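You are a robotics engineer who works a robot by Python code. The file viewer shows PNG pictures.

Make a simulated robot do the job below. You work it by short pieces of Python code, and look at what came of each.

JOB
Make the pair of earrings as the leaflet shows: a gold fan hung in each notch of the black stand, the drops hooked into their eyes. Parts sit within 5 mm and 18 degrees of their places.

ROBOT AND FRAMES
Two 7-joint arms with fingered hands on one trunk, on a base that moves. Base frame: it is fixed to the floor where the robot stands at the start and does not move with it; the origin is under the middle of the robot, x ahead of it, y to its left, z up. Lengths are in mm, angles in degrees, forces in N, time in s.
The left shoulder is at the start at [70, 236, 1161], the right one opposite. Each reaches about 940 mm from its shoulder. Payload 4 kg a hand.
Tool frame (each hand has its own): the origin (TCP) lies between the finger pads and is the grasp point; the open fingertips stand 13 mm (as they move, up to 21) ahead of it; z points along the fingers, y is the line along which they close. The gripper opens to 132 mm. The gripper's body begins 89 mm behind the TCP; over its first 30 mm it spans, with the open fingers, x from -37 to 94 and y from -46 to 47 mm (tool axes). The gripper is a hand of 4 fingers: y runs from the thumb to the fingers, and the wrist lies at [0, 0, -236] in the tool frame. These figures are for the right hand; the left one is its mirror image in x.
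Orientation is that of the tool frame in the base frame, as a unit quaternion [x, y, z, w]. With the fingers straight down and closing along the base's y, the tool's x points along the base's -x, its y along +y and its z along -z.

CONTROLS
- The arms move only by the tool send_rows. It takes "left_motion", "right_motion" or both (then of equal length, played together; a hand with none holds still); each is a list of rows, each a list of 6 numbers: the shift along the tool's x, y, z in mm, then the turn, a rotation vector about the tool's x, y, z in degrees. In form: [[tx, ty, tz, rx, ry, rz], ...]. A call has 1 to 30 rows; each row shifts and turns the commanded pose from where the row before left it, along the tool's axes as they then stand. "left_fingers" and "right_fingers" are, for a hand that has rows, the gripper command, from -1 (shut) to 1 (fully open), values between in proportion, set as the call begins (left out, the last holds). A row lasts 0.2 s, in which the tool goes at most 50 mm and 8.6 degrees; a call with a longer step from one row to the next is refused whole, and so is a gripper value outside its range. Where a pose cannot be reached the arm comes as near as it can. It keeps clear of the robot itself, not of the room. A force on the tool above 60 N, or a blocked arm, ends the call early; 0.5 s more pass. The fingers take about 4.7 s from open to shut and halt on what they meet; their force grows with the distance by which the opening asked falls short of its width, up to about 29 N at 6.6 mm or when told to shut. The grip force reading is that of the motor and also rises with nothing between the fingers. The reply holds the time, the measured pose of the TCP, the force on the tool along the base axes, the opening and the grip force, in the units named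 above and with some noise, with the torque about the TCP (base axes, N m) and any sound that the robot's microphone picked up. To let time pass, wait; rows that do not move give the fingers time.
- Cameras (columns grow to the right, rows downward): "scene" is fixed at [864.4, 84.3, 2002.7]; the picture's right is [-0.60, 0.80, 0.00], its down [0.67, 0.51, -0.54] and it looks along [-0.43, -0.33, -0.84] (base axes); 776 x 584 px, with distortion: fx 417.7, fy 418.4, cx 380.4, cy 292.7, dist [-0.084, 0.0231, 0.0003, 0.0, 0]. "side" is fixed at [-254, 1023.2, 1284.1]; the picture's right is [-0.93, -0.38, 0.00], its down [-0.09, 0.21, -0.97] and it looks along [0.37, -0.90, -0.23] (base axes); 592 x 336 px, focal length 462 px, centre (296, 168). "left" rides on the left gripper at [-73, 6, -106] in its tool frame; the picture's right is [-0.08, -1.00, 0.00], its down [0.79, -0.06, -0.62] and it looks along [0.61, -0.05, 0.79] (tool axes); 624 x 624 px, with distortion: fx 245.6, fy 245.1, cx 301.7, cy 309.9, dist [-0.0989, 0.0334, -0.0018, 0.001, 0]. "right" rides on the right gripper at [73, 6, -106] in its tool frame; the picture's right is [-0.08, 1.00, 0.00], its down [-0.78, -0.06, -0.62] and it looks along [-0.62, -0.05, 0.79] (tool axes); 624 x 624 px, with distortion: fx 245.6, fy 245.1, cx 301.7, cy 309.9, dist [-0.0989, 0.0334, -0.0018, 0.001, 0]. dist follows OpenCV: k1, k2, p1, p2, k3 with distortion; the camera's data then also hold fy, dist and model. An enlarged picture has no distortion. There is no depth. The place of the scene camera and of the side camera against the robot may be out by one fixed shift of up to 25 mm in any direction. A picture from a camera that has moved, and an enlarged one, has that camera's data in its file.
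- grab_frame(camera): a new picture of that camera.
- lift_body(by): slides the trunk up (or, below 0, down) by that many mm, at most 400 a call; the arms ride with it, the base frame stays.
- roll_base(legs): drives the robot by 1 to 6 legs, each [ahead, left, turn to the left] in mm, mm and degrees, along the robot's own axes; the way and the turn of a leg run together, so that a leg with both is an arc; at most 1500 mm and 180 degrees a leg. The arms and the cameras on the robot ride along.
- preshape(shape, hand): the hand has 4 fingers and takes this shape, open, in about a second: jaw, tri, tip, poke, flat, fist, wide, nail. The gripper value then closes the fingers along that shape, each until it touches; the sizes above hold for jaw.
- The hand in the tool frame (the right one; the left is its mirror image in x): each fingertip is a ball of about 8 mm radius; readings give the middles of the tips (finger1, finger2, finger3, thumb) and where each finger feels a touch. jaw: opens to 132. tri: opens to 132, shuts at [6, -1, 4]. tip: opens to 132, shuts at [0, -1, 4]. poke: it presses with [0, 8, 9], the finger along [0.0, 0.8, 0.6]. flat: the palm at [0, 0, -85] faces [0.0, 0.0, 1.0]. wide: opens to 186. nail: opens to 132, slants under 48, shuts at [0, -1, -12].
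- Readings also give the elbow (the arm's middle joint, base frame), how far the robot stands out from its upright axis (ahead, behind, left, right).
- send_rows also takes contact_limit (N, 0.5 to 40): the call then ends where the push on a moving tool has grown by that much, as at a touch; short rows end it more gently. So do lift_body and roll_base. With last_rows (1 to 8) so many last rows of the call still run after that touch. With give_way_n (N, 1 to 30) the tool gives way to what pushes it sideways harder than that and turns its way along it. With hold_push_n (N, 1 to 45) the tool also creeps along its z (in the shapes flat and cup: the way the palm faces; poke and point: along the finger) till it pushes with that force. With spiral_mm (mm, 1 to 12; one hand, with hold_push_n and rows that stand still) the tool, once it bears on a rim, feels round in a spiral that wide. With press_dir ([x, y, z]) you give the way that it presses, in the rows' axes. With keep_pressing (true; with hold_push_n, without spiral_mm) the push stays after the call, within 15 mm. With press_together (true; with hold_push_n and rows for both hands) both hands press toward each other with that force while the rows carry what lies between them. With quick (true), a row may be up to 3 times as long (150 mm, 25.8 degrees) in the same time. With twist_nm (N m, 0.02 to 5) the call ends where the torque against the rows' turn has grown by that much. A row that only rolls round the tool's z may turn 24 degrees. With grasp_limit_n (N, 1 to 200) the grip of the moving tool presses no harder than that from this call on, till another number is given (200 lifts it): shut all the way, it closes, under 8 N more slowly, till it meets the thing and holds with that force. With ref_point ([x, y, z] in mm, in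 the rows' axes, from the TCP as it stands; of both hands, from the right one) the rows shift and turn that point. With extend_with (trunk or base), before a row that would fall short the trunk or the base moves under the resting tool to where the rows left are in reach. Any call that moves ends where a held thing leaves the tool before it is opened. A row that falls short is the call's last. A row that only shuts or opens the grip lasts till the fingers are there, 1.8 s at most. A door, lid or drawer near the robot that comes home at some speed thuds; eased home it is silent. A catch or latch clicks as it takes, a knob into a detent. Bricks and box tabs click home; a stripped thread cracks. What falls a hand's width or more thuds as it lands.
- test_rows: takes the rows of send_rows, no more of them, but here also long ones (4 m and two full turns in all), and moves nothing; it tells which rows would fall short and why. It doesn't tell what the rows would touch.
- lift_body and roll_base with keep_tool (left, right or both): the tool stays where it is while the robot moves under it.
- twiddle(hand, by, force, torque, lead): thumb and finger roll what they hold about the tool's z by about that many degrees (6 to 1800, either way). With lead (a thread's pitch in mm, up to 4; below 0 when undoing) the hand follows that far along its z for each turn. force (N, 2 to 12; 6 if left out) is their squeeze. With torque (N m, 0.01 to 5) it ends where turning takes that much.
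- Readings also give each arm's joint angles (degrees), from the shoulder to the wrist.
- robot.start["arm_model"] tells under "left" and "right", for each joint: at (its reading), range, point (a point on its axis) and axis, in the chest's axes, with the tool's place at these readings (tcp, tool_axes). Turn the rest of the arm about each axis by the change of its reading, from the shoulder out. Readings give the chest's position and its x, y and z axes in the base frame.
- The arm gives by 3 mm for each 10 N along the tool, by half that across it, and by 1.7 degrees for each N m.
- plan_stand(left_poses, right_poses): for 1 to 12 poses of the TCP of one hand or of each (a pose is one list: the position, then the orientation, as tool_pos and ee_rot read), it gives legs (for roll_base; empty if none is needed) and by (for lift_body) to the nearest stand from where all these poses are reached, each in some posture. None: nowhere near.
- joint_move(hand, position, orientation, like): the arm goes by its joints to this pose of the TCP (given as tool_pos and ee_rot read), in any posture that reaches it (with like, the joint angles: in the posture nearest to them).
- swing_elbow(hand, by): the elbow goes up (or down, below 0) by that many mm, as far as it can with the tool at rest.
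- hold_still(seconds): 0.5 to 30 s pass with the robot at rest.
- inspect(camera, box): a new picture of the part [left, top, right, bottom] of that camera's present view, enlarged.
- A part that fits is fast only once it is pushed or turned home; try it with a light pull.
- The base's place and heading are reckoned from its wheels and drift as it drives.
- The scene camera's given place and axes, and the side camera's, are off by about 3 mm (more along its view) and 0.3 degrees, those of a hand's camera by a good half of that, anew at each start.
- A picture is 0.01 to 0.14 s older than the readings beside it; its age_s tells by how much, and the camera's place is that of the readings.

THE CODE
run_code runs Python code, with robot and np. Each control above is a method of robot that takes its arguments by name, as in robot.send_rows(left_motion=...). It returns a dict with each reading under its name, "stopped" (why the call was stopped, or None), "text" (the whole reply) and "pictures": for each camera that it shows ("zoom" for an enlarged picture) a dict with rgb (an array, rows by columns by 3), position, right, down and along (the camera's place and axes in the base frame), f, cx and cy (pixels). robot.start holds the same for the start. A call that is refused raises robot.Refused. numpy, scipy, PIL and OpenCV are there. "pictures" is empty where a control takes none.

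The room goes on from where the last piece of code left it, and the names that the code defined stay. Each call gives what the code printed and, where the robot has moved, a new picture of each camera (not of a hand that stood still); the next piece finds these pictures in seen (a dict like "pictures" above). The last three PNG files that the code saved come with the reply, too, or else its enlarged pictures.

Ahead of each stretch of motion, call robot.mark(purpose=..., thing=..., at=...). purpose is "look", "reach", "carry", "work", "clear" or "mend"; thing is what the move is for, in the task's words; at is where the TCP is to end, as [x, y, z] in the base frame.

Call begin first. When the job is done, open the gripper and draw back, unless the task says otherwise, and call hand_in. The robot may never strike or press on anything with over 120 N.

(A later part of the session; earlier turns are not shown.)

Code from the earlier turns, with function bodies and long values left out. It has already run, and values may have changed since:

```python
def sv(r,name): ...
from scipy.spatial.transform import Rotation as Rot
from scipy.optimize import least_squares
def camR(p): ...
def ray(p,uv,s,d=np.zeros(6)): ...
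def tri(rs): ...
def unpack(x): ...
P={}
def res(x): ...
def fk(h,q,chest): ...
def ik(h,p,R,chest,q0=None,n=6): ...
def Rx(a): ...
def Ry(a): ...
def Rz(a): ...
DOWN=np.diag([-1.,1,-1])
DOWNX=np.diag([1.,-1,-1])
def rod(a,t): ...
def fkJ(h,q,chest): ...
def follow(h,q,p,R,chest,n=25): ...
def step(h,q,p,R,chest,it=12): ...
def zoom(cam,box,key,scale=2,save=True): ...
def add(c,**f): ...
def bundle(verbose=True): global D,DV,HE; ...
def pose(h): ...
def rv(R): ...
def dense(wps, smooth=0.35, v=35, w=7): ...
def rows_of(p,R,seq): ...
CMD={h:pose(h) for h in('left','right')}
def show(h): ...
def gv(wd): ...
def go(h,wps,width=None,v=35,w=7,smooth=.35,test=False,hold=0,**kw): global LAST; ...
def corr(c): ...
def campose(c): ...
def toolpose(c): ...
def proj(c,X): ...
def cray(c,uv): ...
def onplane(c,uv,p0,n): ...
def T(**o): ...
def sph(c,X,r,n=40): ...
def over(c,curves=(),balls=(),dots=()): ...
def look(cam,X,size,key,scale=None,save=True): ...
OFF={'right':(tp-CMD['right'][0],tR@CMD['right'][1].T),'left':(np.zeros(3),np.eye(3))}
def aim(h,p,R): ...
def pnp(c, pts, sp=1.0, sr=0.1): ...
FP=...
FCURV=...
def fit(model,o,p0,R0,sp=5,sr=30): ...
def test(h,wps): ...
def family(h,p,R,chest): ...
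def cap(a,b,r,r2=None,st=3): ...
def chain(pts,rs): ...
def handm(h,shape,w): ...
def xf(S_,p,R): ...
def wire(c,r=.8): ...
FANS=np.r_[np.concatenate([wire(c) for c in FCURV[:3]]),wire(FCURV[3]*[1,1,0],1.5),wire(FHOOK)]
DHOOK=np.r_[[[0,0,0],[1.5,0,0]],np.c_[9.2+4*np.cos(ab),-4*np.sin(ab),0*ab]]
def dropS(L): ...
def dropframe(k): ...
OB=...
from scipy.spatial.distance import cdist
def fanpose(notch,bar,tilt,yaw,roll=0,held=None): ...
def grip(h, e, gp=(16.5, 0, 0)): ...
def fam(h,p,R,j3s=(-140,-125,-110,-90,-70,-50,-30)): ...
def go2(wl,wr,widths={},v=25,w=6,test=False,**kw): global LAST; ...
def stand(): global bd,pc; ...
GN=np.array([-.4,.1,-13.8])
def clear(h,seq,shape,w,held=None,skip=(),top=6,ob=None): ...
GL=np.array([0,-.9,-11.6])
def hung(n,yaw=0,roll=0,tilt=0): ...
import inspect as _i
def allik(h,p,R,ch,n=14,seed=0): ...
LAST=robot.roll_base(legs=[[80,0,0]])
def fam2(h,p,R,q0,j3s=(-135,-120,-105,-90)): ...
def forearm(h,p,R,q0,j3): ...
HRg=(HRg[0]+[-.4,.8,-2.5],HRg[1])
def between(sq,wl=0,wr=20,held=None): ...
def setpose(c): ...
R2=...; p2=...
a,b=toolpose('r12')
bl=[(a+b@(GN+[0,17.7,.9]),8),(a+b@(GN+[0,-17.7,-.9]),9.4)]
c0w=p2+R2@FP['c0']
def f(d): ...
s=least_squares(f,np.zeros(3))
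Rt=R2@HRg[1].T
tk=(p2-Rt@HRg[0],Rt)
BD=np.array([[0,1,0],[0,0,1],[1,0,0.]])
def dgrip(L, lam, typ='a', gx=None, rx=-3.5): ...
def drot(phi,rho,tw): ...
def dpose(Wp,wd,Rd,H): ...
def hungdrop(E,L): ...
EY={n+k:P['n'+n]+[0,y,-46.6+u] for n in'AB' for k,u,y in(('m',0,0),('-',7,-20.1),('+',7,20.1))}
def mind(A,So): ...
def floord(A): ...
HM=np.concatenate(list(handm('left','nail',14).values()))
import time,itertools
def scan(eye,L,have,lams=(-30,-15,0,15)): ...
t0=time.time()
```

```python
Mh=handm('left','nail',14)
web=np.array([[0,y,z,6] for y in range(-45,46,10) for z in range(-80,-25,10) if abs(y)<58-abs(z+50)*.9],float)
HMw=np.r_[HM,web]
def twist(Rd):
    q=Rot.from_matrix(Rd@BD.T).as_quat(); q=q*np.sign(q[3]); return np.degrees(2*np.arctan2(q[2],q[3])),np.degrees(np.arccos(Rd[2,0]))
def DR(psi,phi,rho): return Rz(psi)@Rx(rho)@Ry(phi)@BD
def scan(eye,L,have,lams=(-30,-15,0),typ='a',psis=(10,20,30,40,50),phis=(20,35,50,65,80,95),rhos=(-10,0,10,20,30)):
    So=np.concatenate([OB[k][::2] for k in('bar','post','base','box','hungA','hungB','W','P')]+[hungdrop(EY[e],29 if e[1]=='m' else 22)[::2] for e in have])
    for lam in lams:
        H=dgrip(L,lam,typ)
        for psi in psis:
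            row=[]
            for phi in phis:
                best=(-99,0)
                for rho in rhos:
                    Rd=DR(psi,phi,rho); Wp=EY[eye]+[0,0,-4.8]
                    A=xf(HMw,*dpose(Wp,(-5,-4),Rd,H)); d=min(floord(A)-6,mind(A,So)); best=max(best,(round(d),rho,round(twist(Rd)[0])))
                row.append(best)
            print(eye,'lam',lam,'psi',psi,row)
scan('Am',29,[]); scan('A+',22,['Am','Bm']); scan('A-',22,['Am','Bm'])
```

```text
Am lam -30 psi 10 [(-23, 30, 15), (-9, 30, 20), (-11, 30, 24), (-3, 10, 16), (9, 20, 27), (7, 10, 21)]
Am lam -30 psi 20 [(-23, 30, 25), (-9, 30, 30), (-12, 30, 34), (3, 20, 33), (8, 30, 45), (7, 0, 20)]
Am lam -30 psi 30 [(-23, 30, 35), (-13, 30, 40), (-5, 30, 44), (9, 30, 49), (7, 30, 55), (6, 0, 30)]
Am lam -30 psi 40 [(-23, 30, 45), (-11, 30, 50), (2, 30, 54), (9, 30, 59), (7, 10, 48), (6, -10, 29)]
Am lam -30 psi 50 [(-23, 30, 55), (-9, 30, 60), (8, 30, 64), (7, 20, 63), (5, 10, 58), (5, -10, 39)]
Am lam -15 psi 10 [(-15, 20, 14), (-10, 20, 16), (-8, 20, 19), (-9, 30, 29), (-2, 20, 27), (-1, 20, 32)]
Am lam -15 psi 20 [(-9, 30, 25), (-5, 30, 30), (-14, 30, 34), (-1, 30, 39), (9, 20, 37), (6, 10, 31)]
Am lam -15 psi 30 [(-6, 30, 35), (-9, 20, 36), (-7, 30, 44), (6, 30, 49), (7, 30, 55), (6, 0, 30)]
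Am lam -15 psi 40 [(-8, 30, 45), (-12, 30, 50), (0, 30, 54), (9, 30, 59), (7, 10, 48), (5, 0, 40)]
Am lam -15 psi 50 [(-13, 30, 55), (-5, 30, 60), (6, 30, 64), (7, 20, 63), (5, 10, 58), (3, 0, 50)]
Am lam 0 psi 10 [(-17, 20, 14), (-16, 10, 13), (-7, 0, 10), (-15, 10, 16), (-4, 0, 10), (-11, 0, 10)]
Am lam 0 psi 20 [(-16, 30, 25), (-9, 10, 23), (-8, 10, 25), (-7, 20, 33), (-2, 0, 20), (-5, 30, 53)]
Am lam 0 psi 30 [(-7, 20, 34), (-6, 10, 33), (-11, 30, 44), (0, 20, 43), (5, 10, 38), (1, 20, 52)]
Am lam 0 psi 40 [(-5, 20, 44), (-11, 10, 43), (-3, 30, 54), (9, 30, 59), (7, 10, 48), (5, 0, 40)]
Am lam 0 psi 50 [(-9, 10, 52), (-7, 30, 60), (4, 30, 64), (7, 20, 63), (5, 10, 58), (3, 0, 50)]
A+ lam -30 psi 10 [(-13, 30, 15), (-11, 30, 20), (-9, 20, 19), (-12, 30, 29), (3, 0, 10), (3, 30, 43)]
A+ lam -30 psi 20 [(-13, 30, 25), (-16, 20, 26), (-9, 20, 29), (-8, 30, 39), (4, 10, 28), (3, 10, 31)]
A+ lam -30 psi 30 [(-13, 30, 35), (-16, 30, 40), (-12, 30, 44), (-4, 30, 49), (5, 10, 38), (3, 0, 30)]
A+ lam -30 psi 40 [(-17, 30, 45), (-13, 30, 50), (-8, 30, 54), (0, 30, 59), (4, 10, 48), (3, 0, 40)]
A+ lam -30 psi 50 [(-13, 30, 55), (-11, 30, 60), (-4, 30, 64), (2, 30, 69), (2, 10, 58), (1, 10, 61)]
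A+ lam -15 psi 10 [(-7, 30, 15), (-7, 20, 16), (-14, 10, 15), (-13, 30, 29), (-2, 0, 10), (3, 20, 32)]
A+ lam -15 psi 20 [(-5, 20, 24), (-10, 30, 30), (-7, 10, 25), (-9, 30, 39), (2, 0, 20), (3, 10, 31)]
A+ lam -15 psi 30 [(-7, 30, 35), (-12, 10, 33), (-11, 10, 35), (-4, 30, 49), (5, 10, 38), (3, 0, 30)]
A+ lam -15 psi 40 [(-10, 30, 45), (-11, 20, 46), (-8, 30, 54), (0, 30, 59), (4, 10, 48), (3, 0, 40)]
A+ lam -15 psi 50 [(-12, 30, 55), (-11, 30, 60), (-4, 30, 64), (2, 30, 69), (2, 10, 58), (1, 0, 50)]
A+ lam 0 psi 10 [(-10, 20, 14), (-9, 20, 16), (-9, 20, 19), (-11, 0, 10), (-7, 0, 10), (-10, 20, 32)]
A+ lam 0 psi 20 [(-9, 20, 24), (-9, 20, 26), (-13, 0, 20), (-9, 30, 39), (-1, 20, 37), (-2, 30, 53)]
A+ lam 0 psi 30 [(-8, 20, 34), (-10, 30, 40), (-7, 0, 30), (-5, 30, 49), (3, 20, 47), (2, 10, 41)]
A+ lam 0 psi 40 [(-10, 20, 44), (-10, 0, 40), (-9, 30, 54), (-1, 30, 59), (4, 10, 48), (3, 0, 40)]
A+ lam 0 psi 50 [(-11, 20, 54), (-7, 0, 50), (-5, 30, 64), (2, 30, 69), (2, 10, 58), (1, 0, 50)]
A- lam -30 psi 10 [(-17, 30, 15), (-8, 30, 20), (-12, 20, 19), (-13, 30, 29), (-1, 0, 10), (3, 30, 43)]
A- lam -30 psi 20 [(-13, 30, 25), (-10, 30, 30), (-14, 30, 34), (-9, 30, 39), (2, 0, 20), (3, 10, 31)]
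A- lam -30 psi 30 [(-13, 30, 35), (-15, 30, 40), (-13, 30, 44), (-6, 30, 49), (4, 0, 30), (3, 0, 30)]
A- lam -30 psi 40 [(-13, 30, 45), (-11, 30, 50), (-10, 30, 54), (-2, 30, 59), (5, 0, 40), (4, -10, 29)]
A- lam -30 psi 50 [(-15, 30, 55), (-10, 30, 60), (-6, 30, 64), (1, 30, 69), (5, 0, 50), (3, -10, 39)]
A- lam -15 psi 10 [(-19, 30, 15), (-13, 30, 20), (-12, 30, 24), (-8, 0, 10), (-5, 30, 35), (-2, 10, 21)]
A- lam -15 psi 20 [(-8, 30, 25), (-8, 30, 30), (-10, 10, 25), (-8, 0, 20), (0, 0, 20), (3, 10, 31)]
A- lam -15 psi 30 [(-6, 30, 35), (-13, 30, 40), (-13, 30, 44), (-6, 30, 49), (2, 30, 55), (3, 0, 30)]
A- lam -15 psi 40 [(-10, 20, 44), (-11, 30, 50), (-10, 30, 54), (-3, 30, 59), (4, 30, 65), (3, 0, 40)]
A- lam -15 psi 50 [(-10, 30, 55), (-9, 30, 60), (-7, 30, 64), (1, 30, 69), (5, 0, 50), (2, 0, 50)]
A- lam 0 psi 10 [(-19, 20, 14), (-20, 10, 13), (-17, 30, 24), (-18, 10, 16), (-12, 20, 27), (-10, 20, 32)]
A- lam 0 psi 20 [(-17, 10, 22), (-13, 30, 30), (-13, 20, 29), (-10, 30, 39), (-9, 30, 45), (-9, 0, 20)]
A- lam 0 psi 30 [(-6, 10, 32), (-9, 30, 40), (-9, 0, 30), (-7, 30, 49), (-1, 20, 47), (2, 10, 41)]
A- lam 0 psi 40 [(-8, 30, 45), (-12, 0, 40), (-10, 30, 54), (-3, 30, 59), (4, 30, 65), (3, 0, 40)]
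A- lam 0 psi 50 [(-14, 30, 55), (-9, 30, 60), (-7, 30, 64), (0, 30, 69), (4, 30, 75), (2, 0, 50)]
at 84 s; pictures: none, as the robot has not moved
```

```python
scan('Bm',29,['Am'],lams=(-15,0),psis=(-10,0,10,20)); scan('B-',22,['Am','Bm'],lams=(-15,0),psis=(-10,0,10,20)); scan('B+',22,['Am','Bm'],lams=(0,),psis=(-10,0,10,20))
scan('B-',22,['Am','Bm'],lams=(0,),psis=(-10,0,10,20),typ='b',phis=(10,20,30,40))
```

```text
Bm lam -15 psi -10 [(10, 30, -5), (10, 20, -4), (11, 20, -1), (10, 20, 3), (9, 30, 15), (5, 20, 12)]
Bm lam -15 psi 0 [(10, 30, 5), (10, 30, 10), (12, 20, 9), (12, 30, 19), (10, 30, 25), (5, 20, 22)]
Bm lam -15 psi 10 [(7, 30, 15), (12, 30, 20), (12, 30, 24), (12, 30, 29), (10, 10, 18), (7, 10, 21)]
Bm lam -15 psi 20 [(7, 30, 25), (12, 30, 30), (12, 30, 34), (12, 20, 33), (9, 30, 45), (7, 10, 31)]
Bm lam 0 psi -10 [(9, 20, -6), (10, 10, -7), (9, 10, -5), (7, 10, -4), (5, 10, -2), (1, 10, 1)]
Bm lam 0 psi 0 [(9, 20, 4), (9, 20, 6), (11, 10, 5), (10, 10, 6), (9, 10, 8), (3, 10, 11)]
Bm lam 0 psi 10 [(11, 20, 14), (11, 20, 16), (12, 10, 15), (12, 20, 23), (10, 10, 18), (5, 0, 10)]
Bm lam 0 psi 20 [(12, 20, 24), (12, 20, 26), (12, 30, 34), (12, 20, 33), (9, 20, 37), (6, 0, 20)]
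B- lam -15 psi -10 [(-4, 30, -5), (0, 20, -4), (-6, 30, 4), (-10, 10, -4), (-8, 0, -10), (-1, -10, -21)]
B- lam -15 psi 0 [(-1, 30, 5), (-2, 20, 6), (-6, 10, 5), (-9, 0, 0), (-5, 0, 0), (3, -10, -11)]
B- lam -15 psi 10 [(-1, 30, 15), (-5, 30, 20), (-7, 10, 15), (-8, 0, 10), (-3, 0, 10), (5, -10, -1)]
B- lam -15 psi 20 [(-3, 30, 25), (-7, 20, 26), (-10, 10, 25), (-8, 0, 20), (0, 0, 20), (6, 0, 20)]
B- lam 0 psi -10 [(-4, 10, -8), (-3, 10, -7), (-4, 10, -5), (-9, 10, -4), (-6, -10, -18), (-4, 30, 23)]
B- lam 0 psi 0 [(-3, 10, 2), (-2, 10, 3), (-4, 10, 5), (-8, -10, -6), (-4, -10, -8), (0, -10, -11)]
B- lam 0 psi 10 [(-2, 10, 12), (-2, 10, 13), (-7, 10, 15), (-7, -10, 4), (-4, -10, 2), (0, 20, 32)]
B- lam 0 psi 20 [(-1, 20, 24), (-5, 10, 23), (-9, 10, 25), (-6, -10, 14), (-2, 30, 45), (2, 0, 20)]
B+ lam 0 psi -10 [(7, 30, -5), (7, 20, -4), (6, 30, 4), (6, 30, 9), (4, 30, 15), (1, 20, 12)]
B+ lam 0 psi 0 [(8, 10, 2), (7, 30, 10), (7, 30, 14), (6, 30, 19), (4, 30, 25), (1, 20, 22)]
B+ lam 0 psi 10 [(8, 20, 14), (8, 10, 13), (7, 30, 24), (7, 10, 16), (4, 30, 35), (1, 20, 32)]
B+ lam 0 psi 20 [(8, 30, 25), (8, 30, 30), (8, 10, 25), (6, 30, 39), (4, 20, 37), (1, 10, 31)]
B- lam 0 psi -10 [(-4, 0, -10), (-3, 0, -10), (-5, 0, -10), (-6, 30, 1)]
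B- lam 0 psi 0 [(-3, 0, 0), (-2, 20, 4), (-4, 10, 3), (-6, 30, 11)]
B- lam 0 psi 10 [(-2, 10, 11), (-1, 10, 12), (-2, 20, 15), (-5, 30, 21)]
B- lam 0 psi 20 [(-1, 10, 21), (-1, 20, 24), (-3, 10, 23), (-8, 30, 31)]
at 84 s; pictures: none, as the robot has not moved
```

```python
OB['blkB']=OB['blkA']+[-1.5,200.5,0,0]
OB['rim']=np.concatenate([cap(a_,b_,2.5,st=4) for a_,b_ in(([553,-110,815],[553,184,815]),([553,-110,815],[768,-110,815]),([768,-110,815],[768,184,815]))])
def pickpose(k,H,dyaw=0):
    p,R=dropframe(k); g=H[1].T@(GL-H[0]); gw=p+R@g; Rt=Rz(dyaw)@R@H[1].T; return gw-Rt@GL,Rt
LEN=lambda k:29 if k[0]=='R' else 22
for k in('R1','R2','T1','T2','T3','T4'):
    for lam,rx in((0,-3.5),(-12,-5)):
        H=dgrip(LEN(k),lam,rx=rx); pp=pickpose(k,H); print(k,lam,(pp[0]+pp[1]@[0,103,-12]).round(),end=' '); clear('left',[pp],'nail',22,skip=(k,('thumb','floor')),top=6)
    fam2('left',*pp,[108,13,-139,72,-70,52,0],j3s=(-139,-125))
H=dgrip(29,-12,rx=-5)
for e,a_ in(('Am',(30,85,10)),('Bm',(-5,25,18))):
    hp=dpose(EY[e]+[0,0,-4.8],(0,0),DR(*a_),H); fam2('left',*hp,[83,58,-125,85,40,44,0],j3s=(-139,-125,-105))
```

```text
R1 0 [726. -49. 830.] 1 [('thumb-floor', -0.5, 0), ('splay-floor', 0.1, 0), ('fing-floor', 1.5, 0), ('thumb-T2', 9.9, 0), ('splay-T4', 10.8, 0), ('splay-blkA', 13.9, 0)]
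R1 -12 [726. -51. 833.] 1 [('splay-floor', -2.2, 0), ('thumb-floor', -1.0, 0), ('fing-floor', 2.0, 0), ('splay-T4', 9.5, 0), ('thumb-T2', 10.2, 0), ('splay-blkA', 12.2, 0)]
    [[127, -15, -139, 109, -39, 19, 199], [114, -4, -125, 107, -62, 12, 190]]
R2 0 [676. -31. 830.] 1 [('thumb-floor', -0.5, 0), ('splay-floor', 0.1, 0), ('fing-floor', 1.5, 0), ('fing-W', 2.7, 0), ('thumb-T3', 4.4, 0), ('splay-base', 7.5, 0)]
R2 -12 [675. -32. 833.] 1 [('splay-floor', -2.2, 0), ('thumb-floor', -1.0, 0), ('fing-floor', 2.0, 0), ('fing-W', 2.4, 0), ('thumb-T3', 3.4, 0), ('splay-base', 10.1, 0)]
    [[124, 10, -139, 127, -44, -6, 140], [112, 20, -125, 126, -62, -10, 136]]
T1 0 [582.  12. 830.] 1 [('splay-W', -8.4, 0), ('thumb-rim', -2.9, 0), ('thumb-floor', -0.5, 0), ('splay-T2', -0.1, 0), ('splay-floor', 0.1, 0), ('fing-floor', 1.5, 0)]
T1 -12 [584.  12. 833.] 1 [('splay-W', -8.8, 0), ('thumb-rim', -3.6, 0), ('splay-floor', -2.2, 0), ('thumb-floor', -1.0, 0), ('cam-hungA', -0.1, 0), ('fing-R1', 1.8, 0)]
    [[120, -7, -139, 97, -31, 36, -54], [110, 0, -125, 95, -53, 31, -65]]
T2 0 [549.  87. 830.] 1 [('splay-T3', -0.9, 0), ('thumb-floor', -0.5, 0), ('splay-floor', 0.1, 0), ('fing-floor', 1.5, 0), ('fing-W', 6.2, 0), ('thumb-R1', 8.3, 0)]
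T2 -12 [551.  87. 833.] 1 [('splay-floor', -2.2, 0), ('splay-T3', -2.0, 0), ('thumb-floor', -1.0, 0), ('fing-floor', 2.0, 0), ('fing-W', 5.7, 0), ('thumb-R1', 7.0, 0)]
    [[122, 4, -139, 112, -35, 28, -59], [111, 12, -125, 110, -55, 23, -66]]
T3 0 [483. 119. 830.] 1 [('thumb-R2', -10.4, 0), ('fing-rim', -1.3, 0), ('thumb-floor', -0.5, 0), ('fing-floor', 1.5, 0), ('splay-floor', 11.1, 0), ('thumb-W', 12.4, 0)]
T3 -12 [484. 120. 833.] 1 [('thumb-R2', -11.5, 0), ('thumb-floor', -1.0, 0), ('fing-rim', -0.8, 0), ('fing-floor', 2.0, 0), ('splay-floor', 8.8, 0), ('thumb-W', 12.7, 0)]
    [[120, 27, -139, 123, -40, 17, -32], [110, 34, -125, 122, -55, 14, -36]]
T4 0 [ 834. -137.  830.] 1 [('fing-rim', -0.8, 0), ('thumb-floor', -0.5, 0), ('fing-floor', 1.5, 0), ('palm-hungA', 4.5, 0), ('thumb-blkA', 10.4, 0), ('splay-floor', 11.1, 0)]
T4 -12 [ 833. -139.  833.] 1 [('thumb-floor', -1.0, 0), ('fing-rim', -0.3, 0), ('fing-floor', 2.0, 0), ('splay-floor', 8.8, 0), ('thumb-blkA', 8.9, 0), ('palm-hungA', 15.7, 0)]
    [[116, -14, -139, 84, -46, 21, 155], [107, -7, -125, 81, -63, 12, 144]]
    [[82, 49, -139, 123, 52, -14, 52], [72, 54, -125, 123, 43, -12, 49], [57, 58, -105, 124, 32, -10, 46]]
    [[87, 50, -139, 83, 48, 59, 23], [81, 55, -125, 85, 28, 62, 11], [72, 58, -105, 87, 3, 63, -5]]
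at 84 s; pictures: none, as the robot has not moved
```

```python
c0=CMD['left']; up=-c0[1][:,2]
robot.mark(purpose='clear',thing='second gold fan',at=[float(v) for v in (c0[0]+55*up).round()])
go('left',[],width=14,hold=3,grasp_limit_n=3)
go('left',[(c0[0]+55*up,c0[1])],v=16)
look('right',p2+R2@[24,0,0],80,'r12',2); look('left',p2+R2@[20,0,0],80,'l4',2); look('side',p2+R2@[18,-10,0],80,'d9',2);
```

```text
t 85.4 stop None pos [ 657.9  138.5 1050.9] err [-0.99  1.67 -0.8 ] [0.17 0.15 0.28] F [0.3, -0.6, -0.5] w 13.5 gf 0.0 
 tips [[-22.7, 99.1, -9.0], [0.0, 15.5, -11.1], [23.0, 102.1, -11.7], [0.0, -17.4, -11.6]] q [142.5, 15.4, -138.4, 96.3, -75.4, 57.7, -129.0] elbow [477.1, 248.9, 1418.7] chest [185.3, -59.3, 1162.8]
 > left_mean force: [0.22, -0.09, 0.15]
 > right_mean force: [-0.28, 0.16, 0.06]
 > right_touch: [-, [0.0, 0.6, -10.8], -, [0.6, -2.0, -12.3]]
 > left joints allow a turn about the tool's z of: [40.0, -300.0]
t 86.8 stop None pos [ 672.9  130.9 1104.4] err [-0.39  0.64  0.03] [0.07 0.15 0.41] F [0.5, -0.4, 0.3] w 13.5 gf 0.1 
 tips [[-22.7, 97.5, -8.5], [0.0, 15.5, -11.1], [23.0, 102.1, -11.7], [0.0, -17.4, -11.6]] q [148.1, 6.0, -147.2, 88.1, -75.3, 69.6, -137.9] elbow [453.1, 198.1, 1443.2] chest [185.1, -59.7, 1162.5]
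 > right_touch: [-, [0.0, 0.6, -11.3], -, [0.3, -1.7, -13.1]]
 > left joints allow a turn about the tool's z of: [30.0, -310.0]
at 87 s; pictures: scene, left, side, r12.png, l4.png, d9.png
```

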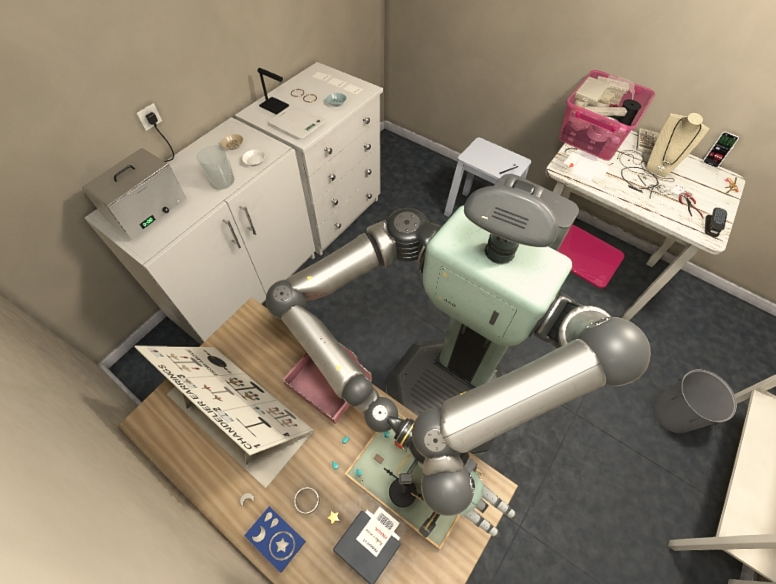

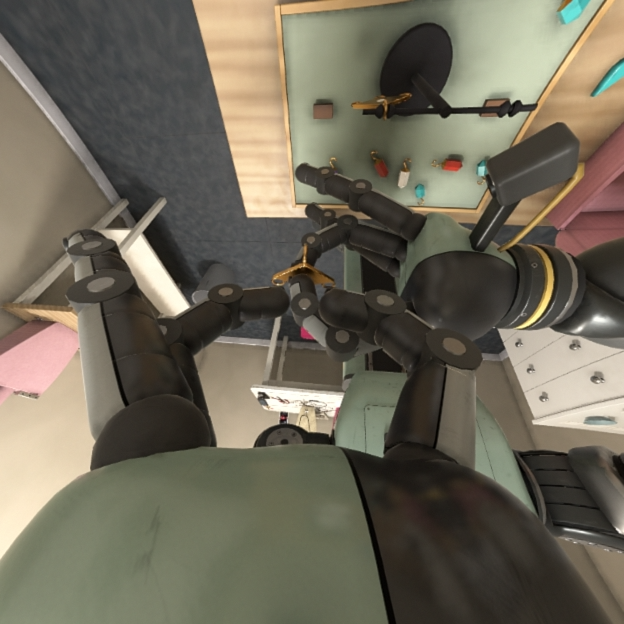

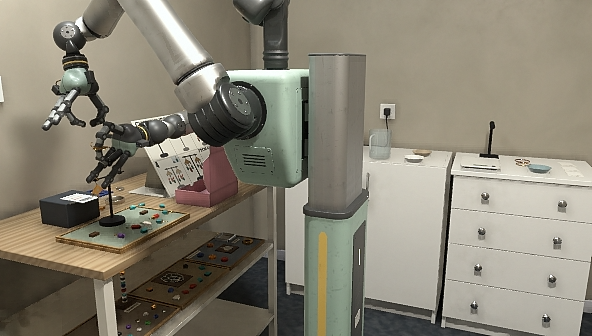

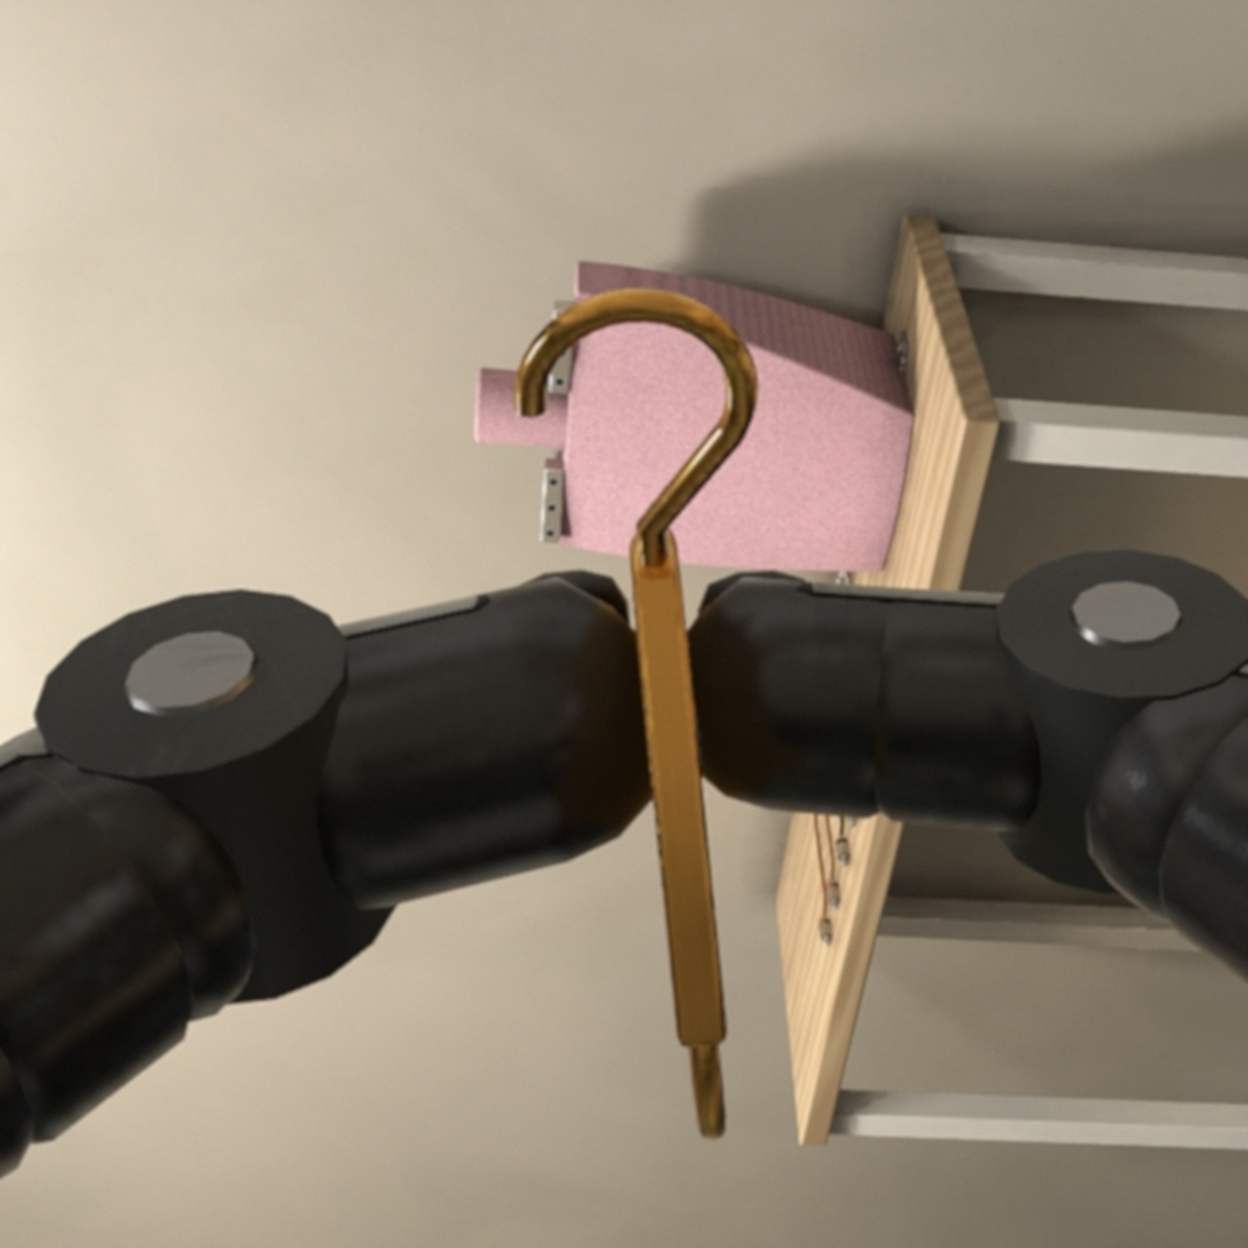

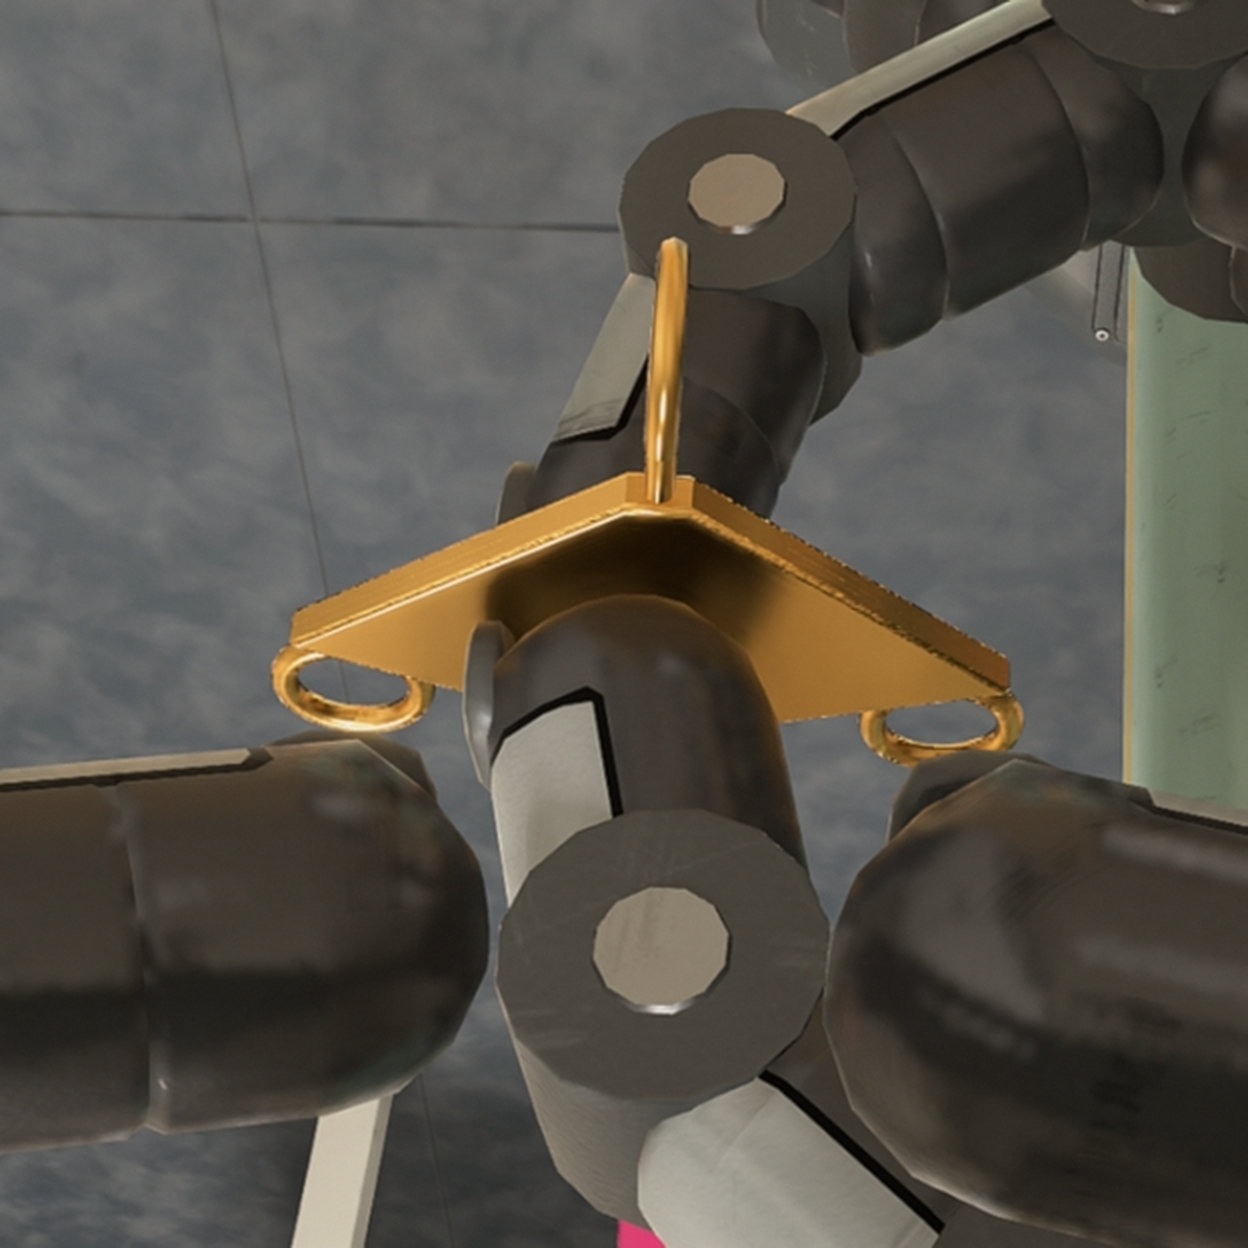

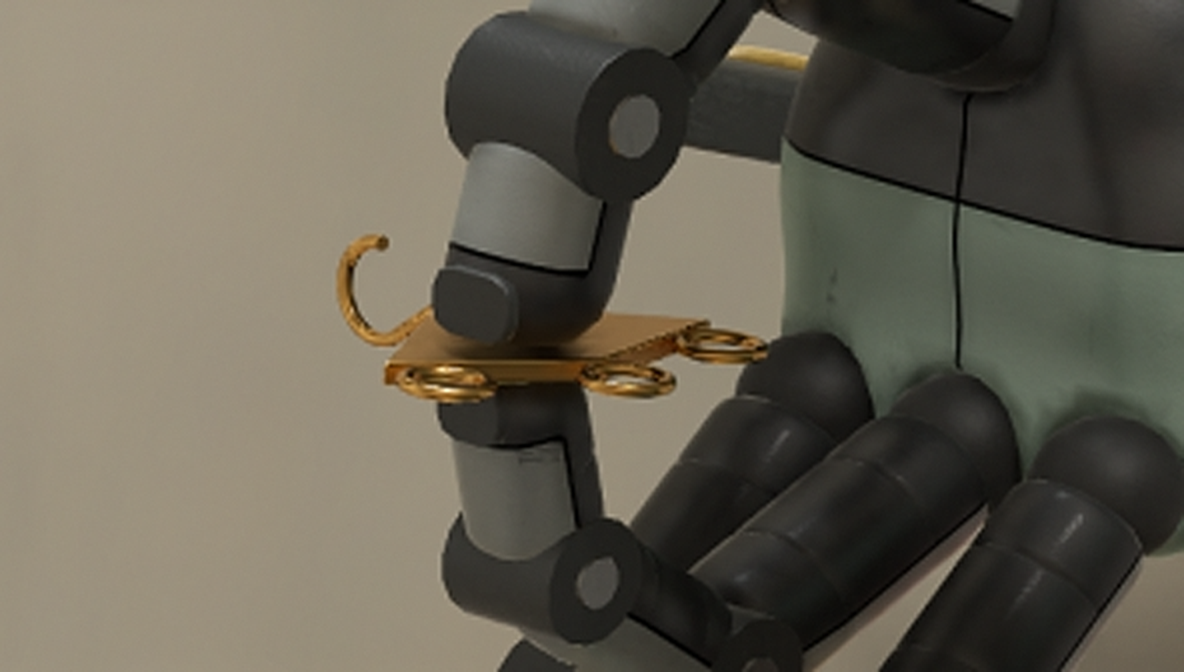

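```python
setpose('r12'); setpose('l4')
pL,RL=fit(FP,{'l4':dict(r2=(353,685),r0=(942,726),c2=(292,643),c0=(1008,692),t2=(626,506),t0=(690,511),end=(657,492))},p2,R2); print(pL-p2,rv(R2.T@RL))
pD,RD=fit(FP,{'d9':dict(r0=(722,346),r1=(629,380),r2=(447,384),end=(382,242))},p2,R2); print(pD-p2,rv(R2.T@RD))
oR=dict(end=(531,409),neck=(651,530),c0=(678,1043),c0b=(726,1041),t0=(634,566))
pR,RR=fit(FP,{'r12':oR},pL,RL,sp=2,sr=1); print(pR-p2,rv(R2.T@RR))
a,b=toolpose('r12'); HR=(b.T@(pR-a),b.T@RR); print(HR,HR[1].T@(GN-HR[0]))
over('r12',[np.array(c_)@RR.T+pR for c_ in FCURV])
heldR=xf(FANS,*HR); OBh={k:v for k,v in OB.items() if k!='hungA'}
for t,yw,ro in((36,-12,14),(36,-12,8),(34,-14,12),(34,-9,10)):
    sq=dense([fanpose('nA',bb,t,yw,ro,HR) for bb in([38,0,17],[37.5,0,3.5],[44.5,0,.2])],v=4)
    print(t,yw,ro,sq[-1][1][:,2],(Rz(yw)@Ry(t-90)@Rz(ro))[:,1]); clear('right',sq,'nail',3,top=4,ob=OBh); print('  ',[forearm('right',*sq[-1],[89,33,-137,100,44,19,-172],j) for j in(-95,-120)])
```

```text
fit res mm [-0.2 -0.5  0.4 -0.5  0.   0.2 -0.1  0.2  0.3  1.  -0.5  0.9  0.1 -1.2]
[ 3.62 -0.83  2.48] [ 3.68 -3.13 -0.77]
fit res mm [ 0.1  0.  -0.1 -0.   0.1  0.  -0.  -0. ]
[0.19 0.09 1.22] [ 3.91  0.45 -0.44]
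fit res mm [-0.2 -0.4  0.1 -0.1 -0.  -0.   0.2 -0.2 -0.1  0.6]
[ 1.42 -1.75 -0.49] [ 2.2  -1.06 -1.62]
(array([-15.54,   0.9 , -13.56]), array([[ 0.99,  0.15, -0.02],
       [-0.02, -0.04, -1.  ],
       [-0.15,  0.99, -0.04]])) [15.02  2.06  0.45]
36 -12 14 [-0.    0.94 -0.33] [ 0.06  0.98 -0.2 ]
7 [('thumb-bar', 9.0, 0), ('splay-box', 10.5, 0), ('fing-bar', 15.7, 3), ('splay-rim', 24.2, 0)]
   [([77, 44, -95, 105, -16, 23, -164], {'pink': 26, 'leaf': 103}), ([94, 40, -120, 105, 4, 24, -154], {'pink': 53, 'leaf': 103})]
36 -12 8 [ 0.06  0.97 -0.25] [ 0.13  0.99 -0.11]
7 [('thumb-bar', 8.4, 0), ('splay-box', 10.3, 0), ('fing-bar', 15.2, 3), ('splay-rim', 23.3, 0)]
   [([73, 45, -95, 106, -10, 20, -165], {'pink': 4, 'leaf': 105}), ([90, 41, -120, 106, 10, 20, -156], {'pink': 30, 'leaf': 105})]
34 -14 12 [ 0.06  0.95 -0.31] [ 0.12  0.98 -0.17]
7 [('thumb-bar', 8.7, 0), ('splay-box', 14.1, 0), ('fing-bar', 15.6, 3), ('splay-rim', 27.0, 0)]
   [([76, 45, -95, 107, -13, 18, -165], {'pink': 15, 'leaf': 112}), ([93, 41, -120, 107, 6, 19, -156], {'pink': 41, 'leaf': 112})]
34 -9 10 [ 0.    0.96 -0.28] [ 0.06  0.99 -0.14]
7 [('splay-box', 8.0, 0), ('thumb-bar', 8.8, 0), ('fing-bar', 15.4, 3), ('splay-rim', 27.2, 6)]
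   [([75, 44, -95, 104, -13, 24, -168], {'pink': 17, 'leaf': 96}), ([92, 40, -120, 104, 7, 25, -158], {'pink': 43, 'leaf': 96})]
at 87 s; pictures: r12.png
```

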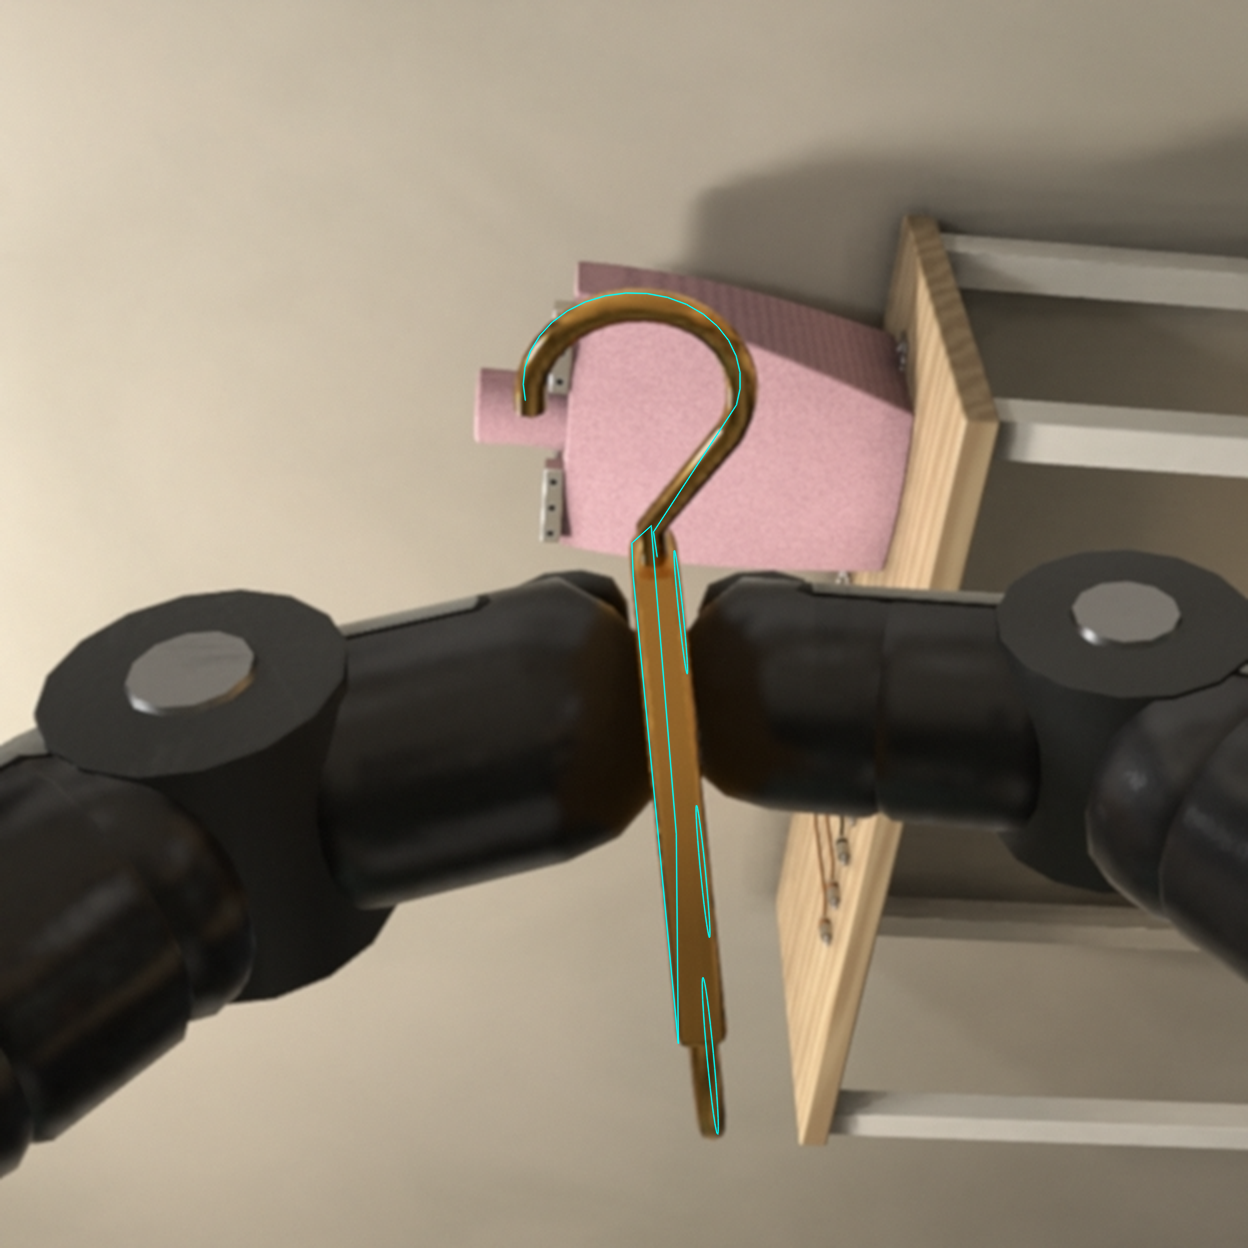

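```python
pR,RR=fit(FP,{'r12':dict(oR,top=(637,303),back=(741,385))},pD,RD,sp=2,sr=.5)
HR=(b.T@(pR-a),b.T@RR); print(HR[1].T@(GN-HR[0])); heldR=xf(FANS,*HR)
HA=(36,-13,14)
def fp(bb,A=HA): return fanpose('nA',bb,*A,HR)
OFF['right']=(np.array([-1.5,5,2.5]),np.eye(3))
w1=fp([38,66,-6],(42,-13,14)); c0=CMD['right']
wr=[(c0[0]+[0,-110,-5],Rx(-8)@Ry(-12)@c0[1]),aim('right',w1[0]+[-25,5,25],w1[1]),aim('right',*fp([38,62,6])),aim('right',*fp([38,32,15])),aim('right',*fp([38,2,16]))]
sq=go('right',wr,v=20,w=5,test=True)
LH=np.concatenate([xf(v,*CMD['left']) for v in handm('left','nail',14).values()])
sq=[(p+OFF['right'][0],R) for p,R in dense([c0]+sq,v=6)]
clear('right',sq,'nail',3,held=heldR,ob=dict(OBh,L=LH),top=9)
print([forearm('right',*s_,LAST['right_joint angles'],-97)[1]['pink'] for s_ in sq[::3]])
```

```text
fit res mm [ 0.2 -0.2  0.1  0.2 -0.1 -0.1  0.1 -0.3 -0.1  0.8 -0.4 -0.2  0.2 -0.3]
[16.1   1.4  -0.25]
19 every row is in reach
right fingertips at the last pose, as now bent (base frame): [[803.0, -22.0, 887.0], [722.0, -14.0, 919.0], [779.0, -38.0, 851.0], [709.0, -12.0, 930.0]]
58 [('splay-bar', -9.7, 24), ('held-bar', 5.6, 56), ('thumb-bar', 7.4, 56), ('splay-post', 12.2, 16), ('splay-box', 15.7, 57), ('splay-hungB', 17.7, 8), ('fing-bar', 19.6, 53), ('held-post', 24.3, 57), ('thumb-L', 24.5, 0)]
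[50, 54, 57, 61, 65, 67, 68, 67, 65, 61, 57, 54, 50, 47, 43, 40, 36, 33, 31, 29]
at 87 s; pictures: scene, side
```

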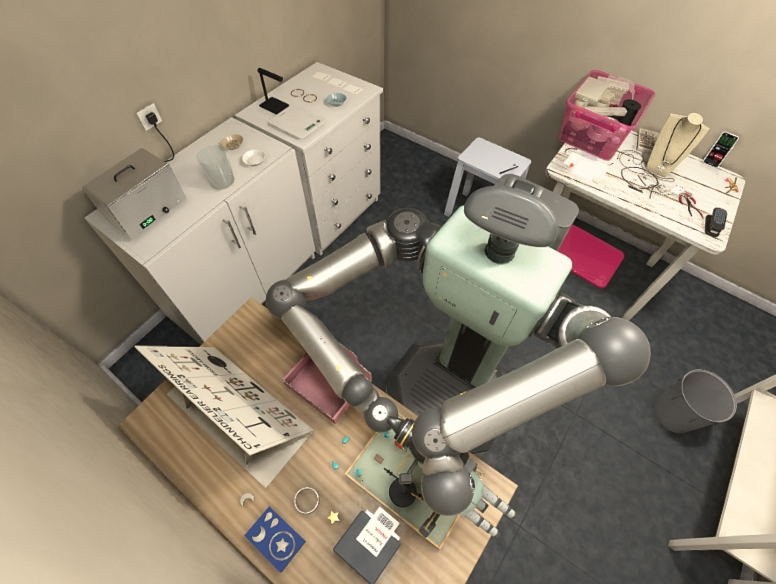

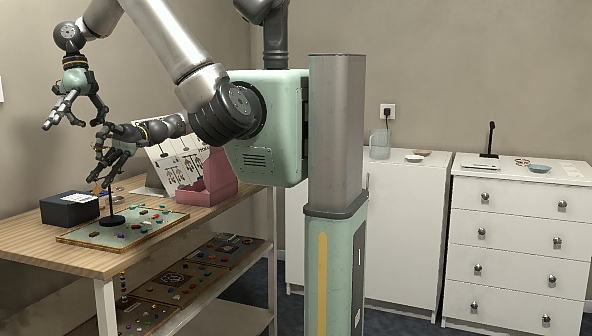

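```python
wr=[(c0[0]+[-3,-165,-15],Rx(-10)@Ry(-14)@c0[1]),aim('right',w1[0]+[-25,0,30],w1[1]),aim('right',*fp([38,62,6])),aim('right',*fp([38,36,15])),aim('right',*fp([39,20,16.5]))]
sq=go('right',wr,v=20,w=5,test=True)
sq=[(p+OFF['right'][0],R) for p,R in dense([c0]+sq,v=6)]
clear('right',sq,'nail',3,held=heldR,ob=dict(OBh,L=LH),top=9)
print([forearm('right',*s_,LAST['right_joint angles'],-97)[1]['pink'] for s_ in sq[::3]])
```

```text
19 every row is in reach
right fingertips at the last pose, as now bent (base frame): [[802.0, -40.0, 889.0], [721.0, -31.0, 921.0], [777.0, -56.0, 853.0], [707.0, -29.0, 932.0]]
58 [('held-bar', 7.3, 57), ('thumb-bar', 9.3, 57), ('splay-bar', 9.5, 26), ('splay-post', 16.7, 15), ('splay-hungB', 19.1, 8), ('fing-bar', 21.1, 56), ('thumb-L', 24.5, 0), ('splay-box', 29.4, 57), ('splay-rim', 30.2, 57)]
[50, 52, 54, 56, 58, 60, 62, 64, 66, 67, 65, 61, 57, 54, 49, 44, 40, 36, 33, 31]
at 87 s; pictures: scene, side
```

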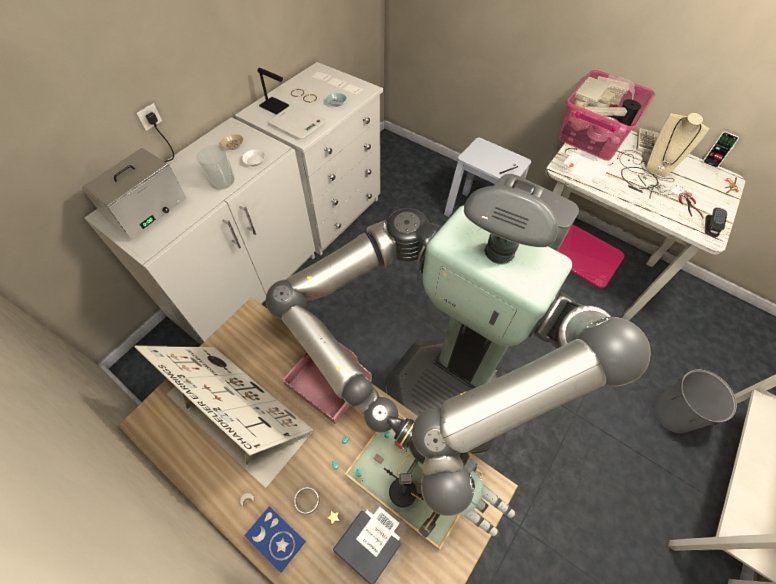

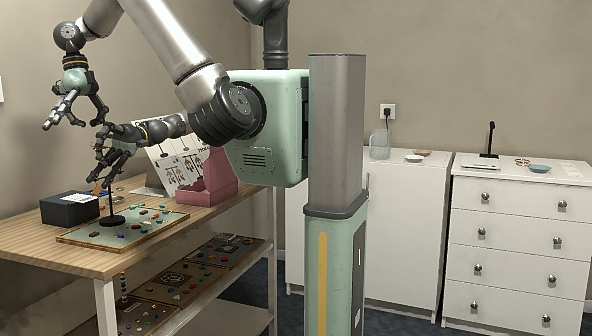

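```python
wr[0]=(c0[0]+[-12,-178,-15],Rx(-10)@Ry(-12)@c0[1])
robot.mark(purpose='carry',thing='second gold fan',at=[float(v) for v in fp([44.5,0,.2])[0].round()])
go('right',wr,v=20,w=5)
look('right',P['nA']+[0,0,-12],90,'r12',2); look('side',P['nA']+[0,-10,-15],80,'d9',2); look('scene',P['nA']+[0,-10,-10],90,'s6',1.5);
```

```text
t 91.1 stop None pos [715.4 -19.3 922.7] err [ 0.2   4.38 -0.08] [ 0.23  0.07 -0.03] F [0.6, 0.9, -0.7] w 0.0 gf 2.9 
 tips [[22.8, 90.6, -3.7], [0.2, 6.8, -11.4], [-23.1, 95.4, -6.0], [0.0, -10.0, -12.0]] q [88.7, 44.7, -111.8, 104.9, -3.1, 23.3, -160.2] elbow [518.9, -518.1, 1145.2] chest [185.4, -60.0, 1162.3]
 > right_touch: [-, [0.7, 0.9, -11.4], -, [-0.4, -3.0, -11.6]]
 > right joints allow a turn about the tool's z of: [360.0, -20.0]
at 91 s; pictures: scene, right, side, r12.png, d9.png, s6.png
```

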